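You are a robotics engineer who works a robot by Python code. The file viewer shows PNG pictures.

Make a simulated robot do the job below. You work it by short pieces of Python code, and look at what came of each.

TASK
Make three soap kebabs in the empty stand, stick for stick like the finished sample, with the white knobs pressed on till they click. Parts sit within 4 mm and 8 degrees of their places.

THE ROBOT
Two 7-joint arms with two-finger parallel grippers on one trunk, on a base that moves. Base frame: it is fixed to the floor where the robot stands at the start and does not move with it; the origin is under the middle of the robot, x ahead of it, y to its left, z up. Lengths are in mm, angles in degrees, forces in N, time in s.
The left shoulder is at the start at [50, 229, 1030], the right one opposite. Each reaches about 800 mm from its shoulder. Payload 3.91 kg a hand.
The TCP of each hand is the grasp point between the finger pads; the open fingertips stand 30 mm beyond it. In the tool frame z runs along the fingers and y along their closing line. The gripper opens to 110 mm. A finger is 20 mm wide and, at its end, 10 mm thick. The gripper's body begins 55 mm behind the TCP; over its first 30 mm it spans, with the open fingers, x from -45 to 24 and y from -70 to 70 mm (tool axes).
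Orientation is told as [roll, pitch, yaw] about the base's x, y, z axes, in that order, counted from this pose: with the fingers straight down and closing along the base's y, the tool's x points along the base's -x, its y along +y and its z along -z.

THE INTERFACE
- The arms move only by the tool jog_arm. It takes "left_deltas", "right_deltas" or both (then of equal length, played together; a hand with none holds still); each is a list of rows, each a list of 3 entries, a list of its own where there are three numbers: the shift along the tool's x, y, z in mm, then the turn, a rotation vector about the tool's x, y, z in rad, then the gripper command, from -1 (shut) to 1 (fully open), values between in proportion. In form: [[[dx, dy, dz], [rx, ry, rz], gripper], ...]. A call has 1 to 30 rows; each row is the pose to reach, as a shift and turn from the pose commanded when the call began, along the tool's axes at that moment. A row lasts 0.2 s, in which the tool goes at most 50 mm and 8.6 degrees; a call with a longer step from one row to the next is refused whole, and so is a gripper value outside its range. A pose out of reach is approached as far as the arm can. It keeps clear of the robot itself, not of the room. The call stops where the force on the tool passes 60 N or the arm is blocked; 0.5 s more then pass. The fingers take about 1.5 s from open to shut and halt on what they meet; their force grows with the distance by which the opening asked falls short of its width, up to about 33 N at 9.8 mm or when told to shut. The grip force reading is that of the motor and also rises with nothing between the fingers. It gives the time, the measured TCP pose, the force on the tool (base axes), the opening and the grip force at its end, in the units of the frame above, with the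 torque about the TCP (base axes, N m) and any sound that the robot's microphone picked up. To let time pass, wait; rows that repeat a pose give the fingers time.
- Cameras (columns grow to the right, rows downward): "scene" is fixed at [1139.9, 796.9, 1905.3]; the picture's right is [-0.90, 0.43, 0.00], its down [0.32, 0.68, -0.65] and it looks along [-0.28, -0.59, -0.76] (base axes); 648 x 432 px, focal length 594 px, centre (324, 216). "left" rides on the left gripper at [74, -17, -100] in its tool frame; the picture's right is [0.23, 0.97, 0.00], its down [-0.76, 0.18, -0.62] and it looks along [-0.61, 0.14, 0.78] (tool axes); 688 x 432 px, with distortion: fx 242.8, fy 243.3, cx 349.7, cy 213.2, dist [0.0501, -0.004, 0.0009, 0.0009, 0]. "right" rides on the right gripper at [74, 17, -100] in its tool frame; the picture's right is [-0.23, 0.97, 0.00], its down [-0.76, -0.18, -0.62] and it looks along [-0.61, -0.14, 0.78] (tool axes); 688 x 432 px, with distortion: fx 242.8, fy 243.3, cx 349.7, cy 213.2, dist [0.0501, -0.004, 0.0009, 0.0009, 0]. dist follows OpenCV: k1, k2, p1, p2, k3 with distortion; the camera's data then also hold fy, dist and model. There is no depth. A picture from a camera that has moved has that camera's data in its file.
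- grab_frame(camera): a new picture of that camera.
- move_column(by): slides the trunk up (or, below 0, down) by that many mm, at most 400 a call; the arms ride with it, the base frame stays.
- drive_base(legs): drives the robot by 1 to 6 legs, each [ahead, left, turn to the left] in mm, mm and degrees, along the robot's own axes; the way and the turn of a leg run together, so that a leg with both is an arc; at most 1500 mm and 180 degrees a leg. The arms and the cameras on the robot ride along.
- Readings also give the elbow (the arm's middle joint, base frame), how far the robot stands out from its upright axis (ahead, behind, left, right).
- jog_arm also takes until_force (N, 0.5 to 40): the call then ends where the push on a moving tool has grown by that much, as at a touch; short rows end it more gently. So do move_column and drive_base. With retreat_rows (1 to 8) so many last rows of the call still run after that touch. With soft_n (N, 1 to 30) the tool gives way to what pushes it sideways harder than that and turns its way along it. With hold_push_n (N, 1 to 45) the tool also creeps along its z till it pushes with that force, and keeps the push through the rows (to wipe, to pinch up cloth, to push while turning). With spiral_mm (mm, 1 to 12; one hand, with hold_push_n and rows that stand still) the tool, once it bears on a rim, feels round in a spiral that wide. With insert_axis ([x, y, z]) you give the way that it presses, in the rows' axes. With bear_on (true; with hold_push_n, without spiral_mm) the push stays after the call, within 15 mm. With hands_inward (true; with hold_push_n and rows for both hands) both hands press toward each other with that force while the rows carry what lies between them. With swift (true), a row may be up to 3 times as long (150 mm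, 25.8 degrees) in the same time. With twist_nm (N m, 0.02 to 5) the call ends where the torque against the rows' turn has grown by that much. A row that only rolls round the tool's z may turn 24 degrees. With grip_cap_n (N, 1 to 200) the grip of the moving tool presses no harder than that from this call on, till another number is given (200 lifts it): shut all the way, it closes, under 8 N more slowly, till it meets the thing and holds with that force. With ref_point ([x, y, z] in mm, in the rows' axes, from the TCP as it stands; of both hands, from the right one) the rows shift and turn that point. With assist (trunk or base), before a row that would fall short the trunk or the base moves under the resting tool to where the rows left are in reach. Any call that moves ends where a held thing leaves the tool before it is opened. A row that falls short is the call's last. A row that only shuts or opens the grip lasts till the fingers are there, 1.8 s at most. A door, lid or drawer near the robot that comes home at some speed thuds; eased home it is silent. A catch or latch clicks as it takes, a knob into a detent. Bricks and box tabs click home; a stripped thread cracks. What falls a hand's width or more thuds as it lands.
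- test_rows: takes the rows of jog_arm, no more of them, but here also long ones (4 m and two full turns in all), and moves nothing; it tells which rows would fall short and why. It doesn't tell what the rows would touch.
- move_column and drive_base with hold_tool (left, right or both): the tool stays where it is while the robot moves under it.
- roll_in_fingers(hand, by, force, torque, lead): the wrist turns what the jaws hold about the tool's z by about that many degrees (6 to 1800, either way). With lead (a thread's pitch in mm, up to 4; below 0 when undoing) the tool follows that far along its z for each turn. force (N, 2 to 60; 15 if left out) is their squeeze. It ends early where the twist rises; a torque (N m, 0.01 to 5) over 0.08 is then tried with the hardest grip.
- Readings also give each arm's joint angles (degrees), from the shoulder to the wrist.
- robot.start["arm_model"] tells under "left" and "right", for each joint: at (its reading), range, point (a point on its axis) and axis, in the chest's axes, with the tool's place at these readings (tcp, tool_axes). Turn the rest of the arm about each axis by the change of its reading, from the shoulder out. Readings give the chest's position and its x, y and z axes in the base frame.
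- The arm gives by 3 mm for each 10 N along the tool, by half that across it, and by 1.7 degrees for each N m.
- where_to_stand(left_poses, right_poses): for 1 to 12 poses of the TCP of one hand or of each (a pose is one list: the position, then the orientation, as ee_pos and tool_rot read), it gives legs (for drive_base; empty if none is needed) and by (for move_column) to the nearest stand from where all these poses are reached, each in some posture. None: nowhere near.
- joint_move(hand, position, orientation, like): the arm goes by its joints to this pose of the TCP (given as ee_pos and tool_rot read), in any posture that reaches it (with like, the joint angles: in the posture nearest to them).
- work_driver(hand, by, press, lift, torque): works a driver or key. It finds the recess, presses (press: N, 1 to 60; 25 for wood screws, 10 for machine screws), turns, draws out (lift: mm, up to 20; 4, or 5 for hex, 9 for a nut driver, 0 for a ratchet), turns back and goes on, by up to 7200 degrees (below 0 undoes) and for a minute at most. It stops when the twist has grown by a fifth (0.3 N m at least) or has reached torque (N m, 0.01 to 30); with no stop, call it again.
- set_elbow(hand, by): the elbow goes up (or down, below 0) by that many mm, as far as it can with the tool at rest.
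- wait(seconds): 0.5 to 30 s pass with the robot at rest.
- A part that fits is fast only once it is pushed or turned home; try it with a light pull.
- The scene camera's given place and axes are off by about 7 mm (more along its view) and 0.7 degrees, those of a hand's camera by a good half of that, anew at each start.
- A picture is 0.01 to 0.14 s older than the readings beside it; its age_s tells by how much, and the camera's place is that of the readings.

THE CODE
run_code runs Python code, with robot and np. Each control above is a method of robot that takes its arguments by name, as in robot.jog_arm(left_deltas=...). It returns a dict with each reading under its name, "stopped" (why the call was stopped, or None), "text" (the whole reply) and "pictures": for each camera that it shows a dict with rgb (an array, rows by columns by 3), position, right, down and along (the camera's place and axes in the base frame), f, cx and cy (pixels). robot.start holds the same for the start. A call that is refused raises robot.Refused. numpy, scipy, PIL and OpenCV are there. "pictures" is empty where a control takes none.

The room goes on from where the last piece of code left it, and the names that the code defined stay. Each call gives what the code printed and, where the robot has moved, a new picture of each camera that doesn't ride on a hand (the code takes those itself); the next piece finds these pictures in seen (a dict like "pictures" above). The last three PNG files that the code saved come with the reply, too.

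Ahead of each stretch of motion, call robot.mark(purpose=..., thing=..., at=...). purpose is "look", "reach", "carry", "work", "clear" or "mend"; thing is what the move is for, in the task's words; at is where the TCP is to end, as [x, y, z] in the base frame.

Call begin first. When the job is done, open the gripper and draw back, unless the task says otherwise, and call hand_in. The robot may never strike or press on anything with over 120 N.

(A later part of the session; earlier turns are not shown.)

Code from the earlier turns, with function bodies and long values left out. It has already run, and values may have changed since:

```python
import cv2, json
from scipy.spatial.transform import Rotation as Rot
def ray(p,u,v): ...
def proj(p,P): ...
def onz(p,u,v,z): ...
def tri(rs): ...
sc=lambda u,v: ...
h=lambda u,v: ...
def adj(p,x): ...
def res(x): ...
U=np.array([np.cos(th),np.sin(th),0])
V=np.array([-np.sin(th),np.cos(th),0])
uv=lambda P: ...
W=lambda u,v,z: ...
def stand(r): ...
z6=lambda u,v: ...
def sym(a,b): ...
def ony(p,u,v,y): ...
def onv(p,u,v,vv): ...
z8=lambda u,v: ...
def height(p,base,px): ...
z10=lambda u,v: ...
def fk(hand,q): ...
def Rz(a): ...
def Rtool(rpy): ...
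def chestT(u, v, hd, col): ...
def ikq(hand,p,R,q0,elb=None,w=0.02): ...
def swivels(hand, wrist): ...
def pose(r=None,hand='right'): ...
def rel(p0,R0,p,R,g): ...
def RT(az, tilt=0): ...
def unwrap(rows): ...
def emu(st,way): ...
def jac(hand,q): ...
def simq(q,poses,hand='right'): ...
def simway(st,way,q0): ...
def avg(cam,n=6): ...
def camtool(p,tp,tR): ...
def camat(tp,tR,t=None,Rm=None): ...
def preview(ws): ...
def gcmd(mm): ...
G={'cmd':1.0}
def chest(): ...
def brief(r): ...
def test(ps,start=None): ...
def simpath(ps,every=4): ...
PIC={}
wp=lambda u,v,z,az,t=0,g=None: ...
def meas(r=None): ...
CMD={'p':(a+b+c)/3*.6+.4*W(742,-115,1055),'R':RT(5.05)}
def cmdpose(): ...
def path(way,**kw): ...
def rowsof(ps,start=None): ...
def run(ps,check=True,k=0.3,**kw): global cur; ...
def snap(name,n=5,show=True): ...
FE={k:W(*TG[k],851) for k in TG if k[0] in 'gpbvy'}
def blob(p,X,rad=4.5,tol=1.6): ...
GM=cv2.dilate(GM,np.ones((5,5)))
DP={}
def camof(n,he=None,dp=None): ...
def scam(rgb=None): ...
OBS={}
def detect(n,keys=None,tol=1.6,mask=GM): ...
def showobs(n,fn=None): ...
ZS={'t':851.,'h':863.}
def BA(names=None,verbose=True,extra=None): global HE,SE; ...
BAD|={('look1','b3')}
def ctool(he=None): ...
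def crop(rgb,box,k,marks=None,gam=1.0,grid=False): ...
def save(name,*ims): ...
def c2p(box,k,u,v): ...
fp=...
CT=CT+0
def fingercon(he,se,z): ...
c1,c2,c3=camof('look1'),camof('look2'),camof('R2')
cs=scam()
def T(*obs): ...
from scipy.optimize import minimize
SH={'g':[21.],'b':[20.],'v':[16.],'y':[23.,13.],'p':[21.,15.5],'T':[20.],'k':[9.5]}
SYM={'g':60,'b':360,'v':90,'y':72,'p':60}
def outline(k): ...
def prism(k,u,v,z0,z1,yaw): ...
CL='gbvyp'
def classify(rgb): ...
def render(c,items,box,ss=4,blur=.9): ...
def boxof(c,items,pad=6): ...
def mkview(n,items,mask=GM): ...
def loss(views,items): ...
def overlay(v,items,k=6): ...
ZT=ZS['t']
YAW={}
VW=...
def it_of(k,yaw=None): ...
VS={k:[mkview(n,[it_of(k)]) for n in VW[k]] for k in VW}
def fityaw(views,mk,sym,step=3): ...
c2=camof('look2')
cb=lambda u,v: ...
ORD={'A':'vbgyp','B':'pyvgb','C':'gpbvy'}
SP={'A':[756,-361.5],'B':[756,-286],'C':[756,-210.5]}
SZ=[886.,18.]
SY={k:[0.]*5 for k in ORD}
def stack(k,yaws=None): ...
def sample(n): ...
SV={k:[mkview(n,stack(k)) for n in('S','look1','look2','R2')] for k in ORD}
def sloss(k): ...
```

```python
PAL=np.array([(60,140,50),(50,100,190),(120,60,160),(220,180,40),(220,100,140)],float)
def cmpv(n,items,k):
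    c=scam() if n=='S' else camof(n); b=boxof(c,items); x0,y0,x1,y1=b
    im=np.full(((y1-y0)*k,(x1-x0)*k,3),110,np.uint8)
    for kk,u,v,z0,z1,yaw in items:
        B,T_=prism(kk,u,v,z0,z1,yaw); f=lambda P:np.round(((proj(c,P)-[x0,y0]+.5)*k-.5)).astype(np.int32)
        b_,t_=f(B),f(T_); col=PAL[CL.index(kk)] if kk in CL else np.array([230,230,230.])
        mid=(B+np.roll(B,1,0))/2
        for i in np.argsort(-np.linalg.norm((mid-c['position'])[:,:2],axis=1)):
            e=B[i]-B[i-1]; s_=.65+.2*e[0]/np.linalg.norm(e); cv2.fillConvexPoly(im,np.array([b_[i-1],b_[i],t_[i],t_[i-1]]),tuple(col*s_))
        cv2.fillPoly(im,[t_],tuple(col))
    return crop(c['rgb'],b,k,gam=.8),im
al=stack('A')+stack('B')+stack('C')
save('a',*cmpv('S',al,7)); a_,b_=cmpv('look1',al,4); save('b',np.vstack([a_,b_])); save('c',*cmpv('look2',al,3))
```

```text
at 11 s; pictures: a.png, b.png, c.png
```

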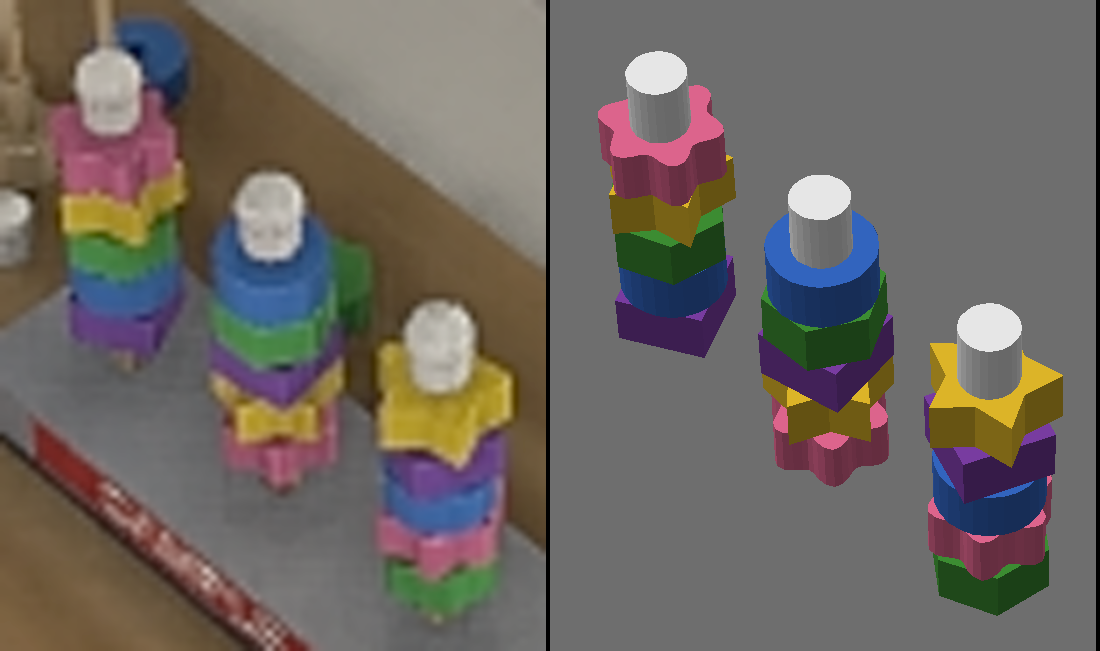

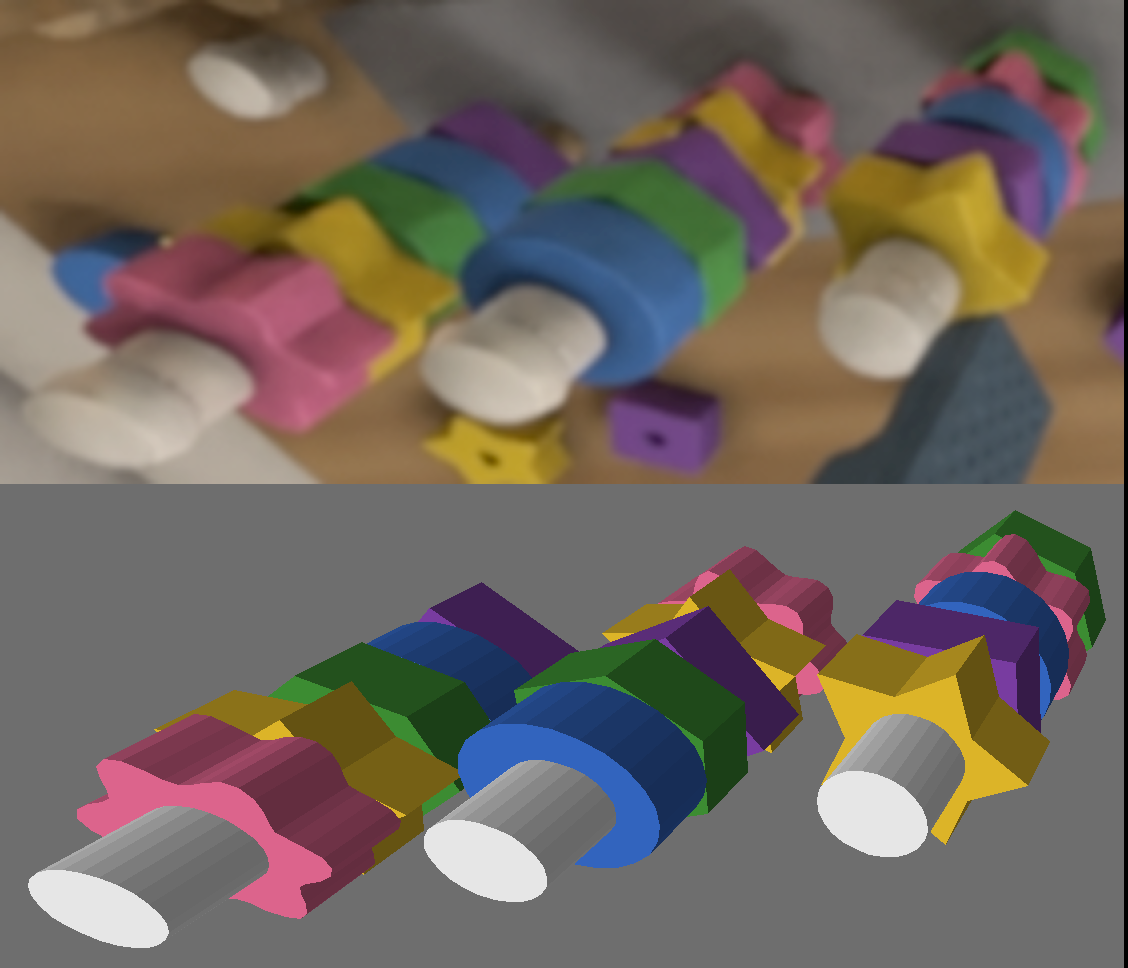

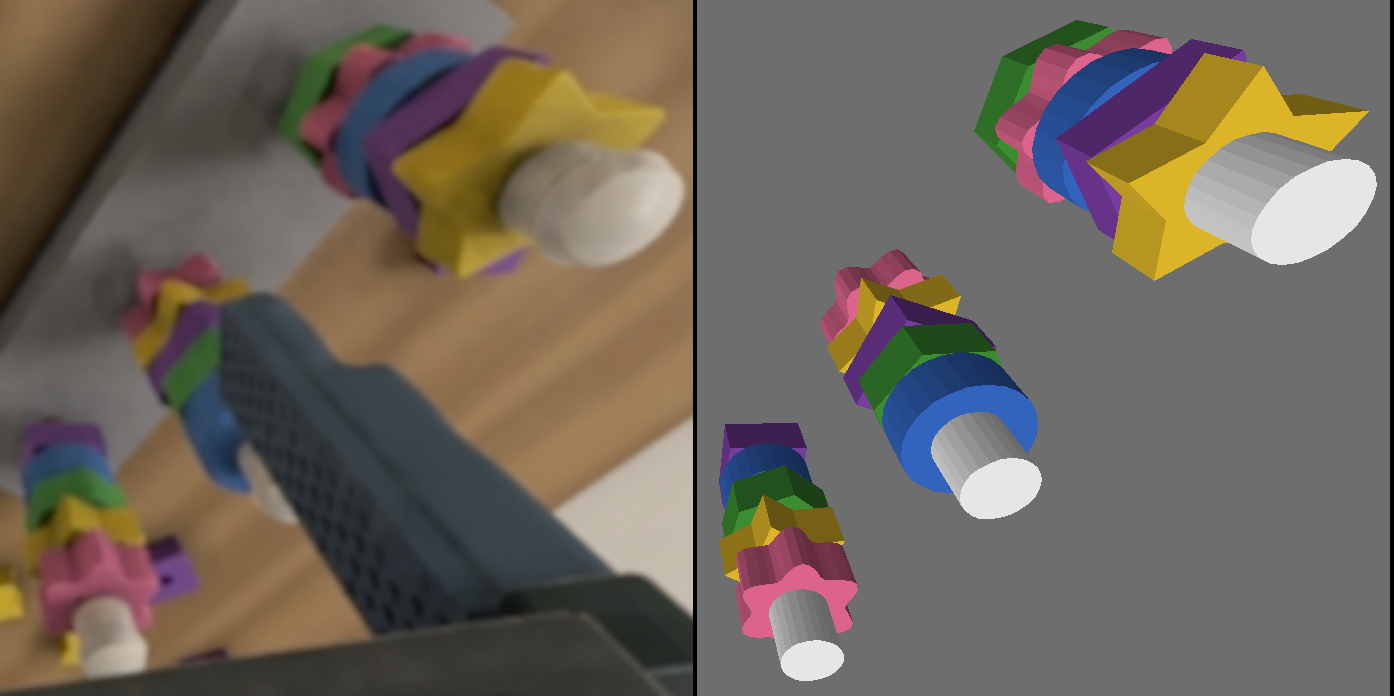

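```python
run(path([wp(690,-395,1042,-78,0,gcmd(70)),wp(701.3,-431.5,1022,-90,0,gcmd(36))]))
p=snap('s3a')
```

```text
t 13.1 uvz [ 701.1 -431.4 1021. ] az -89.8 rp [-0.1, 0.2] F [0.3, 0.5, -0.3] T [-0.02, -0.01, -0.02] w 35.6 gf 0.0 q [ 91 129 -86 112 -89  95 -65] el [ 424. -542. 1188.] ch 1188.5 | None ["right joints allow a turn about the tool's z of: [230.0, -100.0]"]
   err tcp/fk/cam [-0.2  0.1 -1. ] [-0.   0.8 -0.3] [ 0.3  0.9 -1.5] rot [0.2, 0.1, 0.2]
at 13 s; pictures: scene, s3a.png
```

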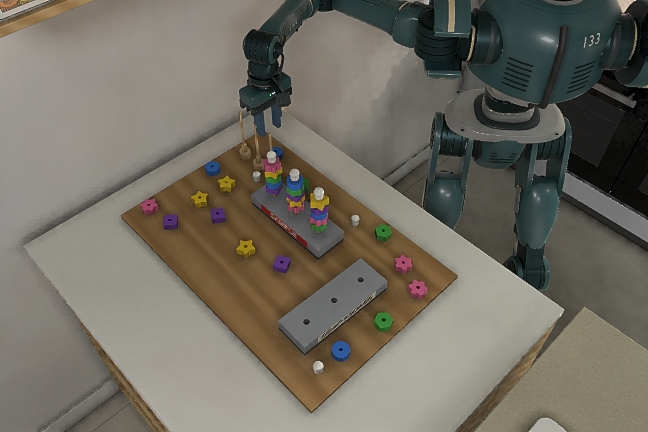

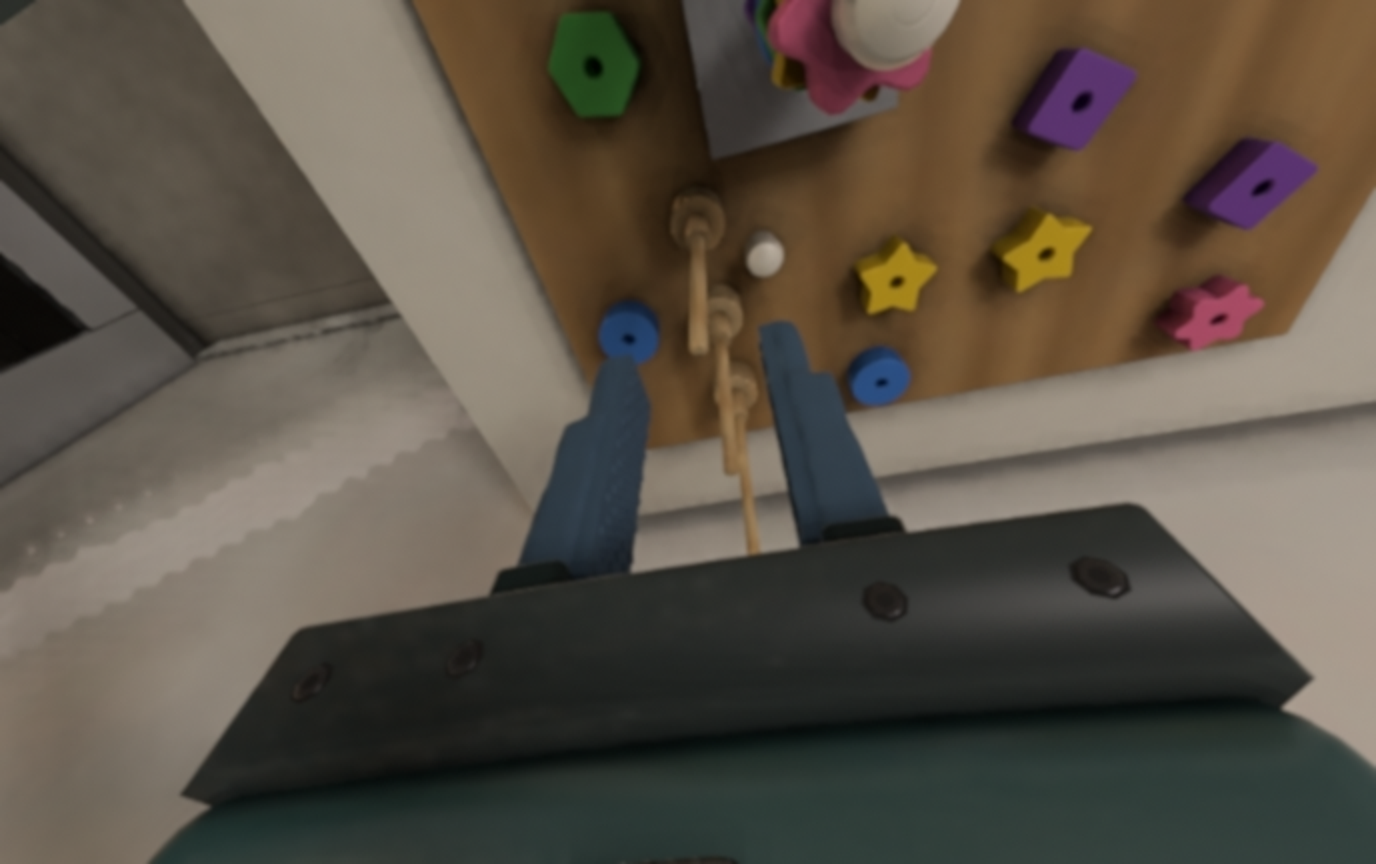

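```python
detect('s3a',tol=1.6,mask=None); print(list(OBS['s3a'])); BA(extra=fingercon)
c=camof('s3a'); cs=scam(); c2=camof('look2')
def circ(c,u,v,z,r): a=np.linspace(0,2*np.pi,33); return proj(c,[W(u+r*np.cos(t),v+r*np.sin(t),z) for t in a])
u,v=701.3,-431.5
box=(300,85,420,210)
save('a',crop(c['rgb'],box,10,[circ(c,u,v,977.5,2.5),circ(c,u,v,872,6),circ(c,u,v,848.5,14)],.7))
cc=ctool()
fm=[proj(cc,[(10,s_*17.8,0),(10,s_*17.8,30),(-10,s_*17.8,30),(-10,s_*17.8,0)]) for s_ in(1,-1)]
save('b',crop(c['rgb'],(285,150,415,240),10,fm,.6))
```

```text
['v2', 'y2', 'y3', 'b3', 'v3', 'p3', 'b2', 'g3']
cost 16.6 HE [-0.18, -1.07, 7.48] [-0.4, -0.1, 0.46] sd [0.51, 0.33, 0.5] [0.06, 0.08, 0.12] z [847.5 865.7] [0.9 0.9]
R0 4 rms 0.07 {} (array([-0.2,  0.1,  0. ]), [-0.05, 0.09, -0.01])
R1 4 rms 0.04 {} (array([-0.2,  0. , -0.3]), [-0.03, 0.1, -0.06])
R2 12 rms 0.09 {} (array([0.1, 0.1, 0. ]), [-0.0, -0.02, -0.03])
look1 11 rms 0.08 {} (array([-0.3, -0.2, -0.1]), [-0.03, -0.02, -0.02])
look2 5 rms 0.12 {} (array([0. , 0.2, 0.1]), [0.03, 0.01, 0.06])
s3a 8 rms 0.10 {} (array([ 0.3, -0.1,  0. ]), [-0.01, -0.07, -0.03])
S 16 rms 0.07 {}
at 13 s; pictures: a.png, b.png
```

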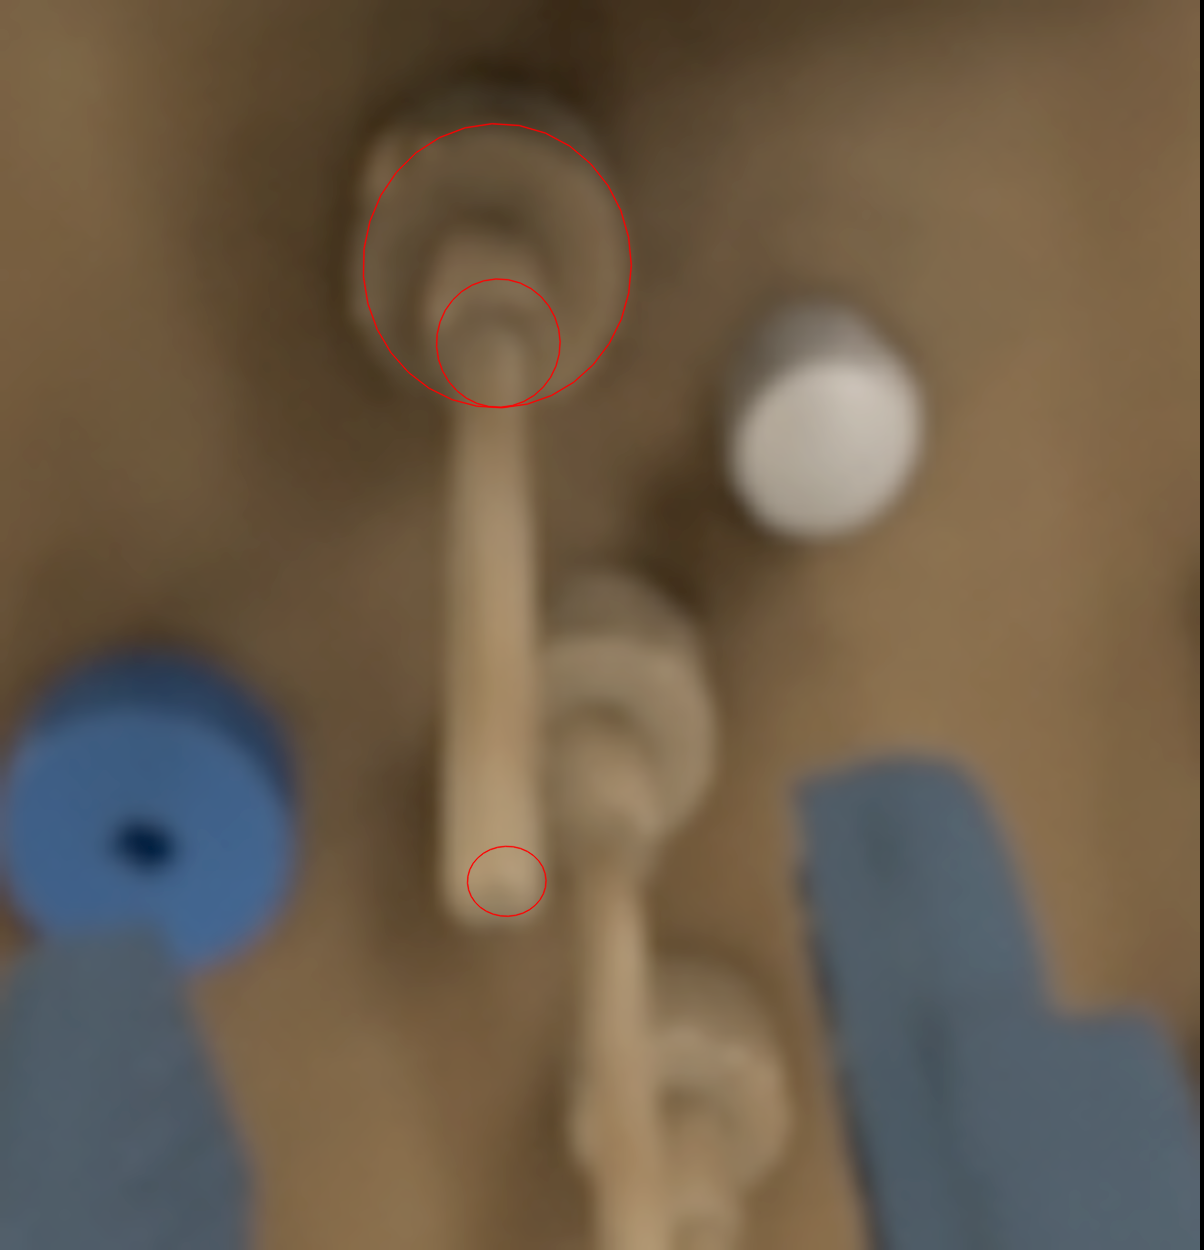

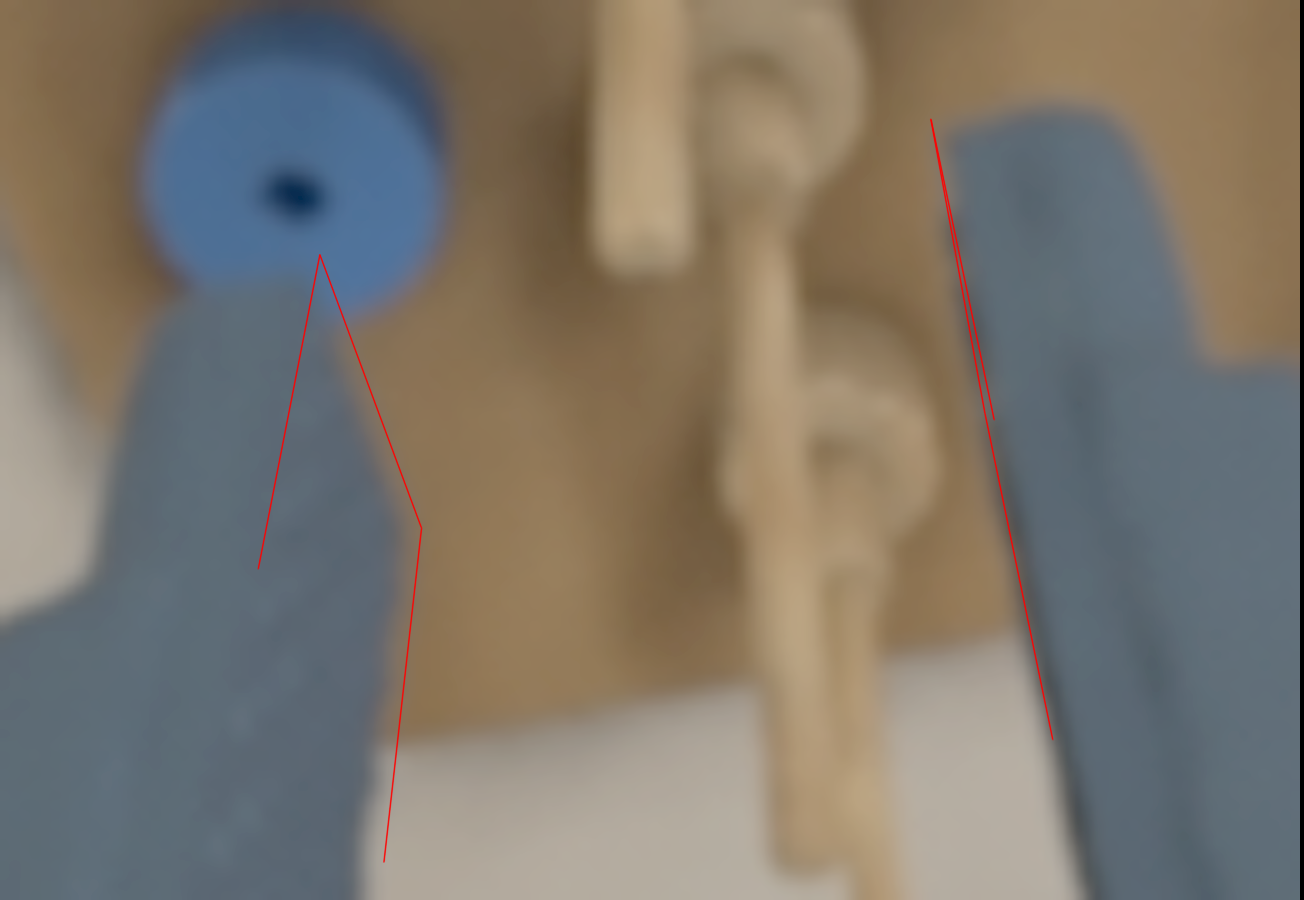

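```python
ps=path([wp(700.5,-431.9,963,-90,0,gcmd(18))],vmax=22,ease=2)
ps+=[(ps[-1][0],ps[-1][1],-1.0)]
run(ps)
p=snap('s3b')
```

```text
t 15.2 uvz [ 700.2 -430.1  962.4] az -89.9 rp [-0.2, 0.2] F [-0.5, 0.7, -0.4] T [0.04, 0.03, 0.04] w 5.0 gf 33.2 q [ 93 129 -98 112 -94  85 -65] el [ 425. -541. 1179.] ch 1190.1 | None ["right joints allow a turn about the tool's z of: [240.0, -100.0]"]
   err tcp/fk/cam [-0.3  1.8 -0.6] [ 0.8  1.2 -0.4] [ 0.   0.1 -1.6] rot [0.2, 0.2, 0.1]
at 15 s; pictures: scene, s3b.png
```

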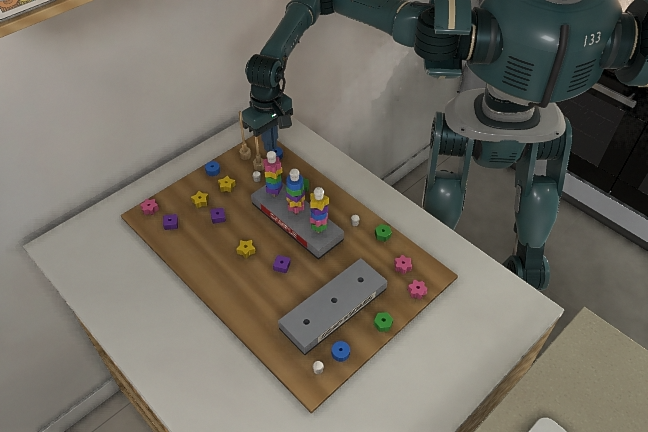

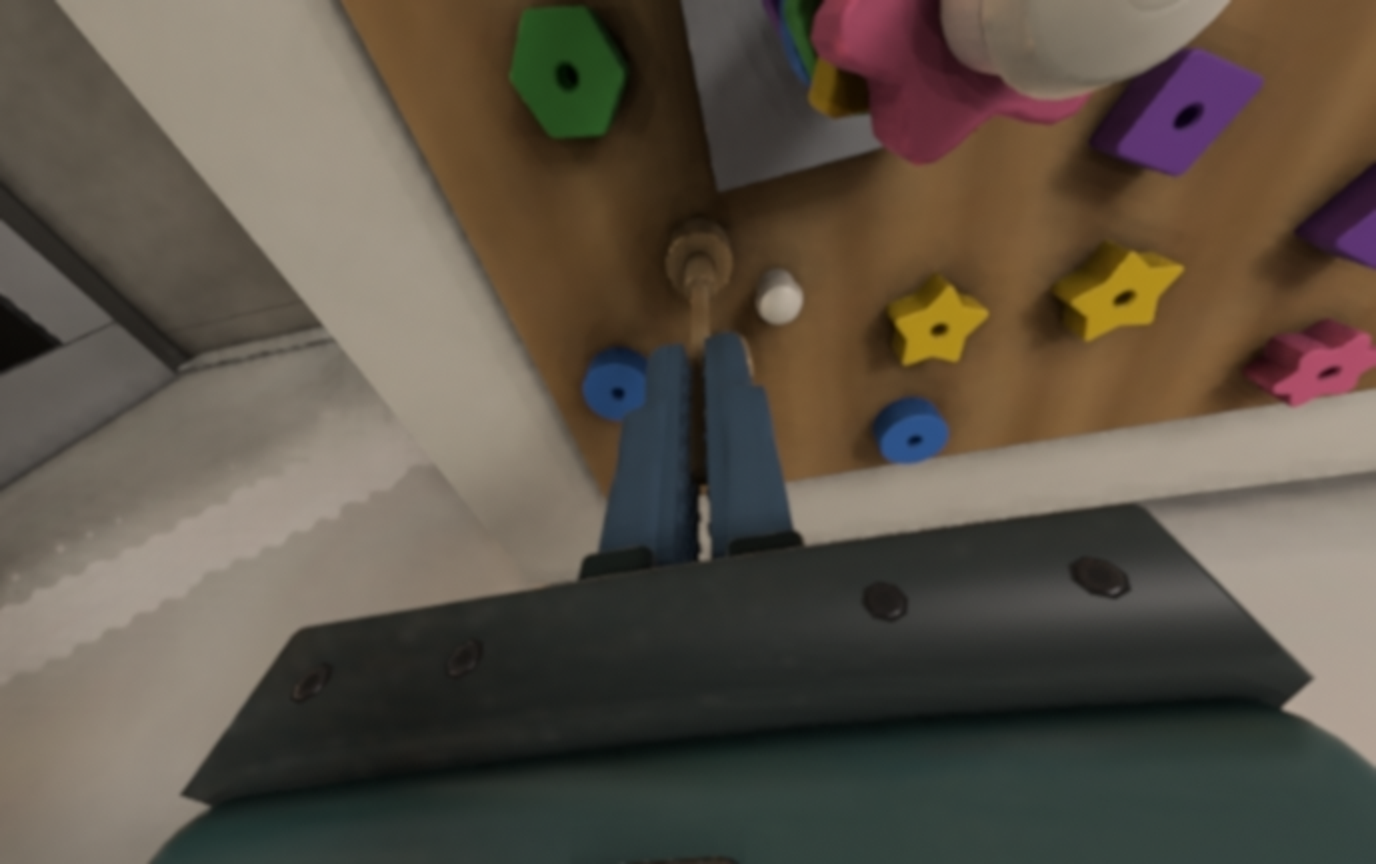

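```python
detect('s3b',tol=1.6,mask=None)
robot.mark(purpose='carry',thing='stick',at=list(map(float,W(783.9,-55.1,976))))
u,v,z=uv(CMD['p'])
run(path([(CMD['p']+[0,0,68],CMD['R'],None)],vmax=22,ease=2))
p=snap('s3c'); Sn=avg('scene',6)
save('a',crop(p['rgb'],(310,80,390,200),9,gam=.7),crop(Sn['rgb'],(235,85,305,200),9,gam=.8))
```

```text
t 16.6 uvz [ 700.2 -431.7 1029.9] az -90.1 rp [-0.1, 0.2] F [0.1, 0.0, 0.1] T [-0.01, 0.01, -0.01] w 5.0 gf 33.1 q [ 92 129 -85 112 -89  96 -65] el [ 420. -544. 1191.] ch 1191.5 | None ["right joints allow a turn about the tool's z of: [230.0, -100.0]"]
   err tcp/fk/cam [-0.3 -0.1 -0.8] [-0.6 -0.4 -0.1] [-1.5 -0.3  0.4] rot [0.14, 0.04, -0.13]
at 17 s; pictures: scene, s3c.png, a.png
```

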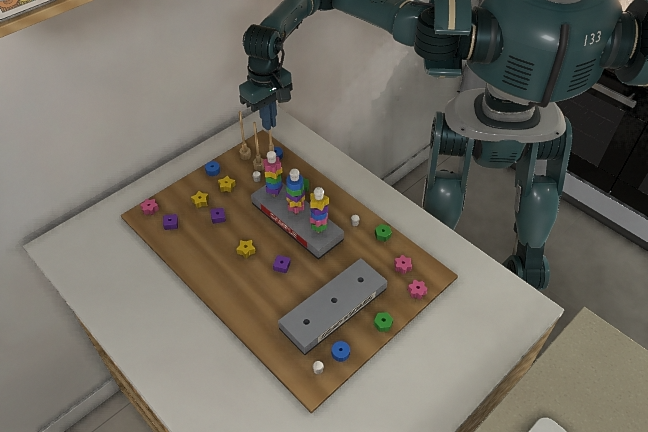

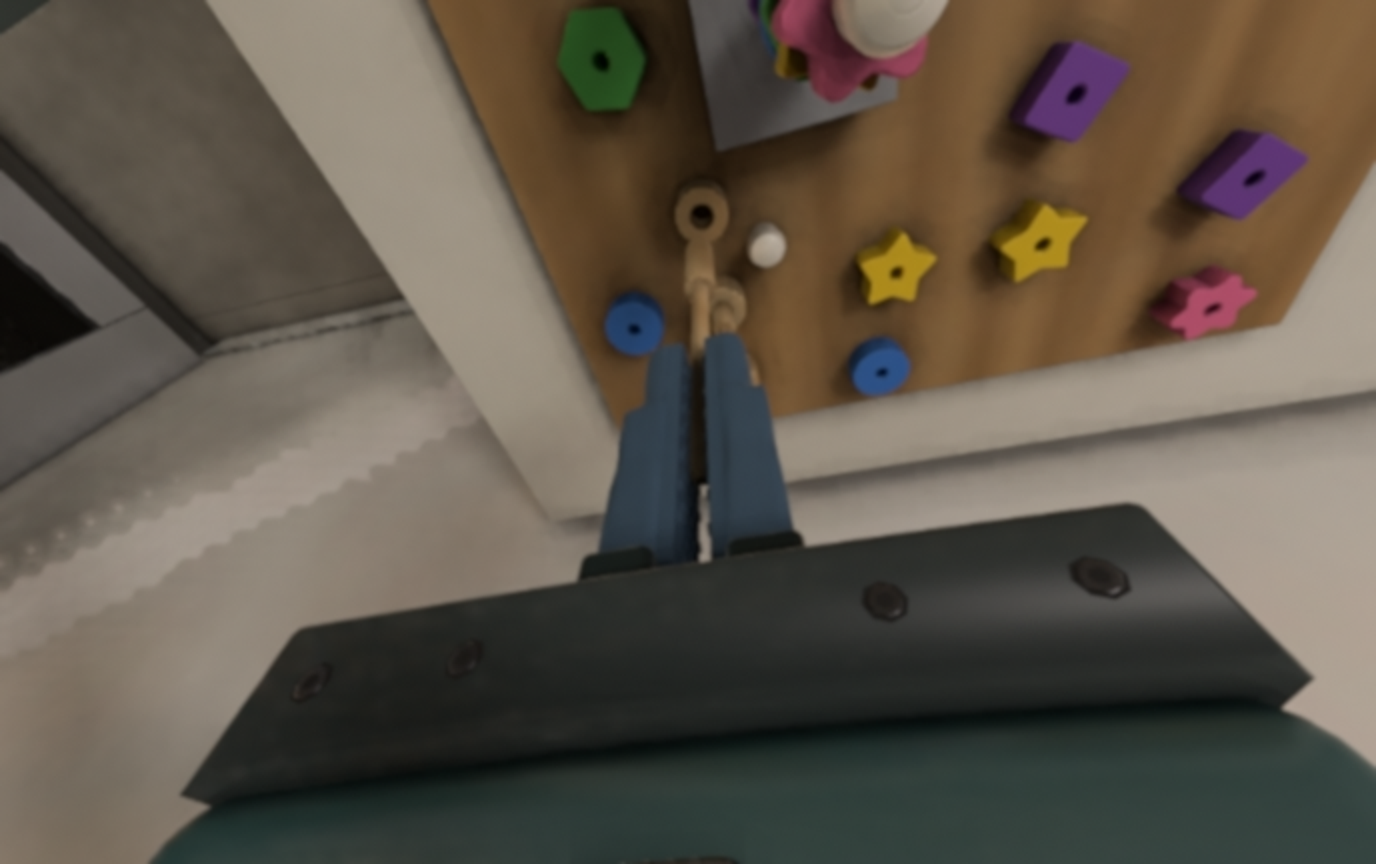

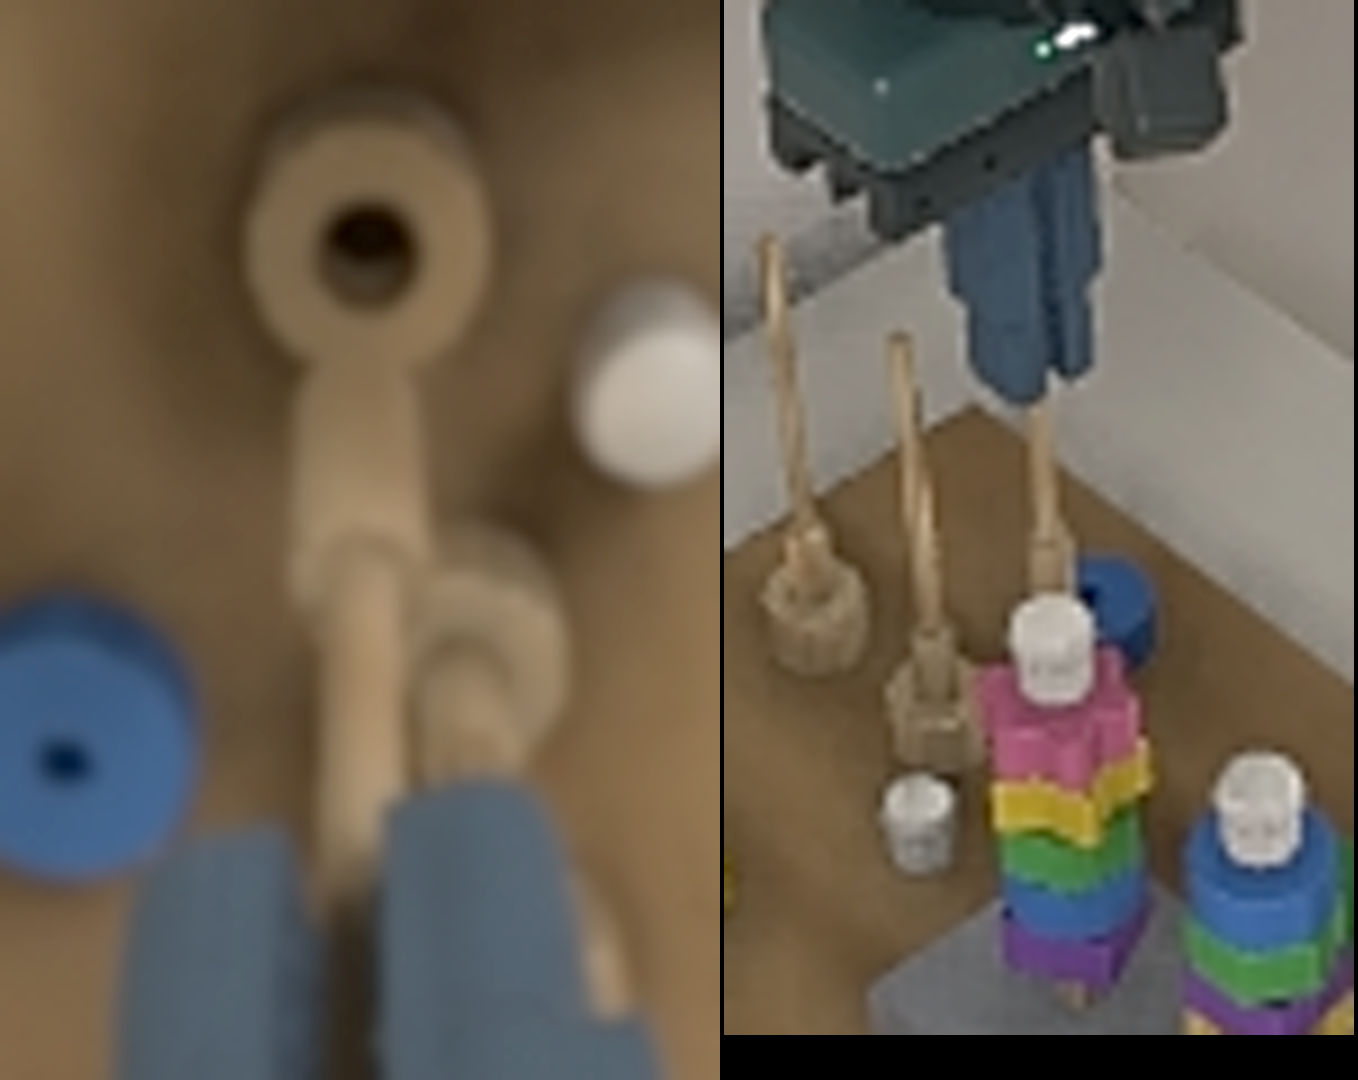

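```python
detect('s3c',tol=1.6,mask=None); BA(extra=fingercon,verbose=False)
def handpose(n):
    p=PIC[n]; dp=DP.get(n,np.zeros(6)); return p['tcp']+dp[:3],Rot.from_rotvec(dp[3:]).as_matrix()@p['R']
c=camof('s3c'); cup=onz(c,*c2p((310,80),9,369,256),849); cup2=onz(c,*c2p((310,80),9,369,258),849); print(uv(cup))
tp,tR=handpose('s3b'); print('hand at grip',uv(tp),'cup in tool',tR.T@(cup-tp), 'foot',tR.T@(cup-[0,0,19.5]-tp))
FOOT=tR.T@(cup-[0,0,19.5]-tp)
for n in('s3a','s3b','s3c'): print(n,uv(handpose(n)[0]),uv(PIC[n]['cmd'][0]))
Rg=RT(-90); tgt=FE['h1']+[0,0,38]-Rg@FOOT; print(uv(tgt))
run(path([wp(698,-330,1038,-90),wp(712,-160,1038,-90),(tgt,Rg,None)]))
p=snap('h1a')
```

```text
[ 700.5 -431.6  849. ]
hand at grip [ 701.1 -431.   962.4] cup in tool [ -1.   -0.3 113.4] foot [ -1.1  -0.3 132.9]
s3a [ 701.6 -430.9 1021. ] [ 701.3 -431.3 1021.7]
s3b [ 701.1 -431.   962.4] [ 700.6 -431.6  962.7]
s3c [ 699.4 -432.  1030.5] [ 700.3 -431.7 1030.7]
[ 784.5  -54.4 1036.5]
t 19.3 uvz [ 784.4  -54.3 1036.8] az -89.9 rp [-0.1, 0.0] F [0.0, 0.9, 0.0] T [-0.05, -0.02, 0.0] w 5.0 gf 32.6 q [ 90  65 -83  95 -89  97 -17] el [ 678. -333. 1191.] ch 1189.9 | None ["right joints allow a turn about the tool's z of: [180.0, -150.0]"]
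   err tcp/fk/cam [-0.1  0.2  0.3] [0.7 1.  0.1] [ 0.5 -1.1 -0.3] rot [-0.0, 0.1, 0.1]
at 19 s; pictures: scene, h1a.png
```

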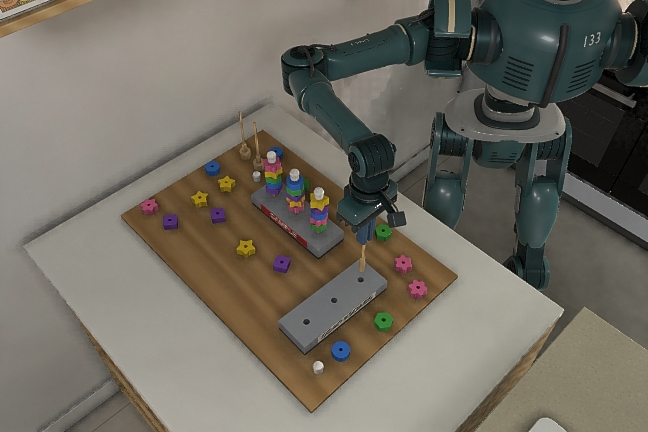

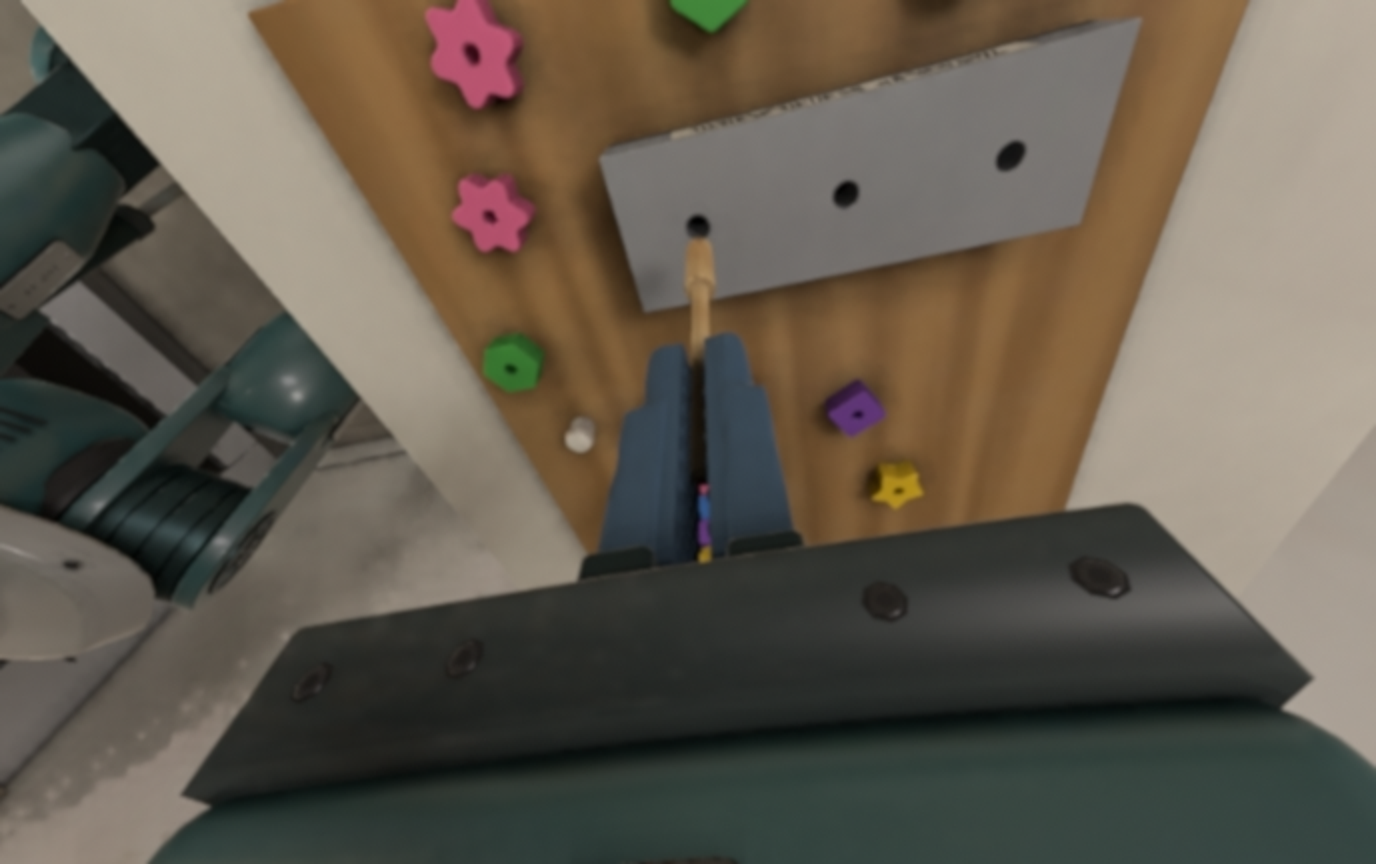

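```python
detect('h1a',tol=1.6,mask=None); print(list(OBS['h1a'])); BA(extra=fingercon)
c=camof('h1a'); tp,tR=handpose('h1a'); Sn=avg('scene',8); cs=scam(Sn['rgb'])
ft=uv(tp+tR@FOOT); print('hand',uv(tp),'foot',ft,'h1',uv(FE['h1']),uv(FE['h2']),uv(FE['h3']))
hu=uv(FE['h1'])
save('a',crop(c['rgb'],(325,95,375,175),13,[circ(c,*hu,5.75),circ(c,*ft,5),circ(c,ft[0],ft[1],ft[2]+42,5.5)],.8),crop(cs['rgb'],(345,232,381,292),17,[circ(cs,*hu,5.75),circ(cs,*ft,5),circ(cs,ft[0],ft[1],ft[2]+42,5.5)],.8))
```

```text
['g1', 'p1', 'p2', 'v1', 'y1', 'g3', 'h1', 'h2', 'h3']
cost 45.5 HE [0.05, -1.0, 7.51] [-0.4, -0.13, 0.48] sd [0.41, 0.28, 0.5] [0.05, 0.07, 0.08] z [847.9 866. ] [0.7 0.7]
R0 4 rms 0.07 {} (array([-0. ,  0.4, -0.1]), [-0.08, 0.06, 0.01])
R1 4 rms 0.05 {} (array([-0.1,  0.2, -0.6]), [-0.05, 0.09, -0.03])
R2 12 rms 0.10 {} (array([-0.1, -0. ,  0.1]), [-0.02, -0.01, 0.0])
look1 11 rms 0.10 {} (array([-0.4, -0.2, -0.1]), [-0.03, -0.03, 0.02])
look2 5 rms 0.11 {} (array([0.1, 0.3, 0. ]), [0.03, 0.01, 0.07])
s3a 8 rms 0.08 {} (array([ 0.2, -0. ,  0. ]), [-0.01, -0.06, -0.03])
s3b 7 rms 0.09 {} (array([ 0.4, -0.1,  0.4]), [0.01, -0.07, -0.08])
s3c 8 rms 0.09 {} (array([-0.4, -0.1,  0. ]), [-0.02, 0.03, 0.09])
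h1a 9 rms 0.68 {'g3': [-0.9, 2.7]} (array([ 0.2,  0.1, -0.4]), [-0.0, 0.02, -0.09])
S 16 rms 0.09 {} 
hand [ 785.   -54.3 1036.2] foot [784.4 -55.4 903.3] h1 [783.9 -55.5 866. ] [858.9 -58.5 866. ] [933.9 -61.2 866. ]
at 19 s; pictures: a.png
```

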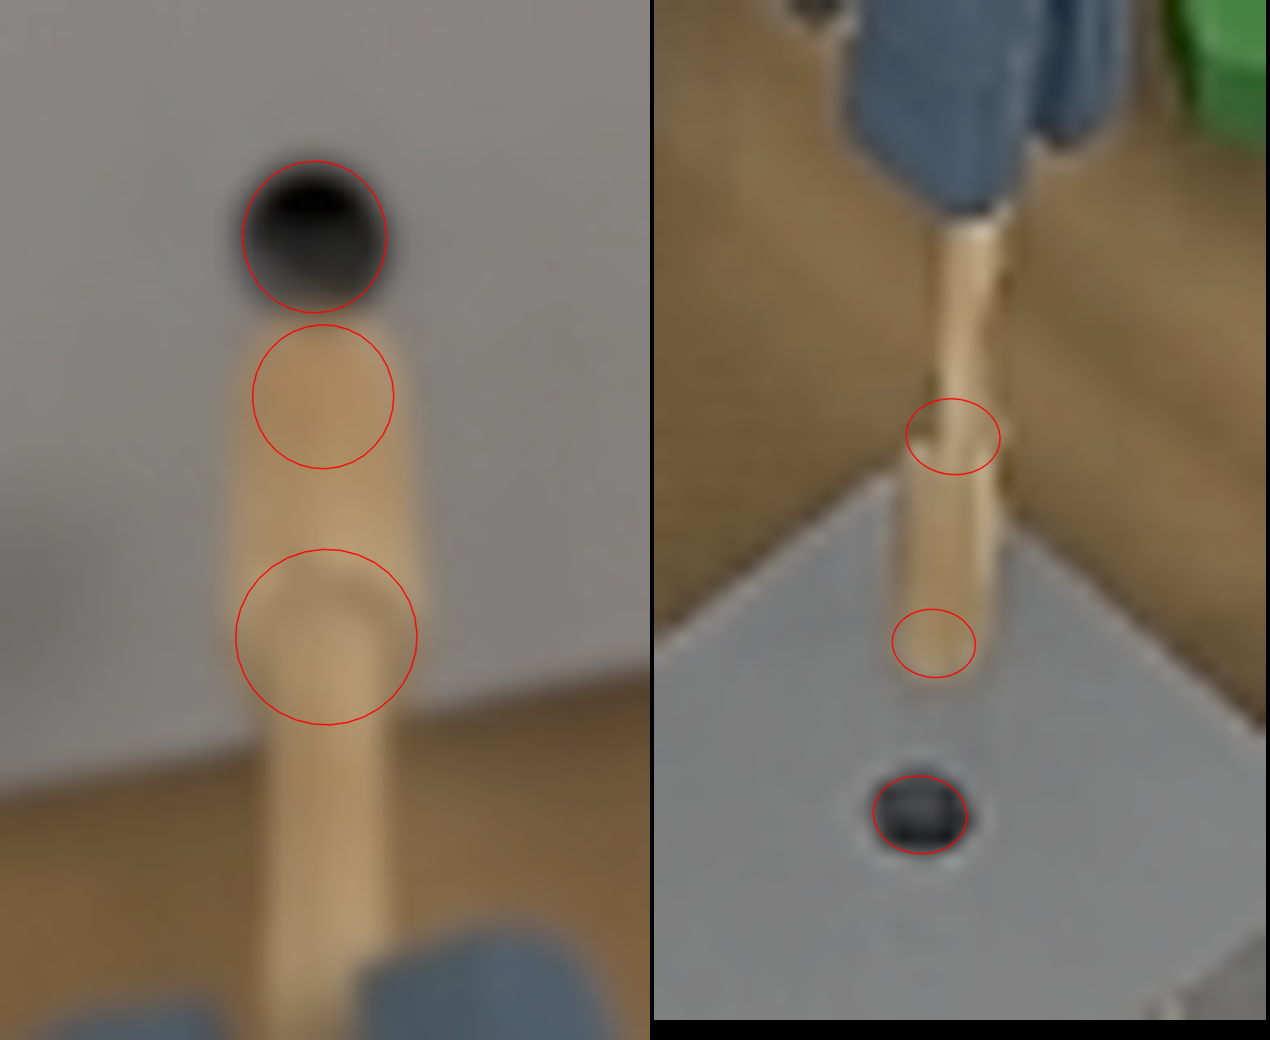

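```python
BAD.add(('h1a','g3'))
def line(d,step=5,g=None):
    p0,R0_=cmdpose(); n=max(1,int(np.ceil(np.linalg.norm(d)/step)))
    return [(p0+np.array(d,float)*(i+1)/n,R0_,G['cmd'] if g is None else g) for i in range(n)]
run(path([(CMD['p']+W(-.5,-.8,-31),CMD['R'],None)],vmax=18,ease=2),k=0)
r=run(line([0,0,-36],4),until_force=7)
p=snap('h1b')
```

```text
t 20.5 uvz [ 785.5  -55.4 1004.2] az -89.9 rp [0.3, -0.4] F [0.6, 0.0, -0.3] T [0.01, 0.01, 0.02] w 5.0 gf 33.1 q [ 86  65 -84  96 -92  93 -17] el [ 676. -335. 1182.] ch 1189.9 | None ["right joints allow a turn about the tool's z of: [190.0, -150.0]"]
   err tcp/fk/cam [ 1.4 -0.1 -1.3] [ 1.1  0.2 -1.5] [-0.5 -1.3 -0.8] rot [-0.4, -0.33, 0.07]
t 23.2 uvz [783.1 -55.7 973. ] az -89.9 rp [0.3, -0.4] F [-1.3, -0.3, 2.7] T [0.0, 0.02, 0.03] w 5.0 gf 33.2 q [ 83  65 -85  96 -94  88 -17] el [ 676. -333. 1172.] ch 1189.9 | stopped in row 9 (right hand): the force on the tool changed by as much as was asked; the commanded pose now lies on the row's line, as far along as the tool got ["right joints allow a turn about the tool's z of: [190.0, -150.0]", "stopped in row 9 (right hand): the force on the tool changed by as much as was asked; the commanded pose now lies on the row's line, as far along as the tool got"]
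   rebased [783.2 -55.3 973. ]
at 23 s; pictures: scene, h1b.png
```

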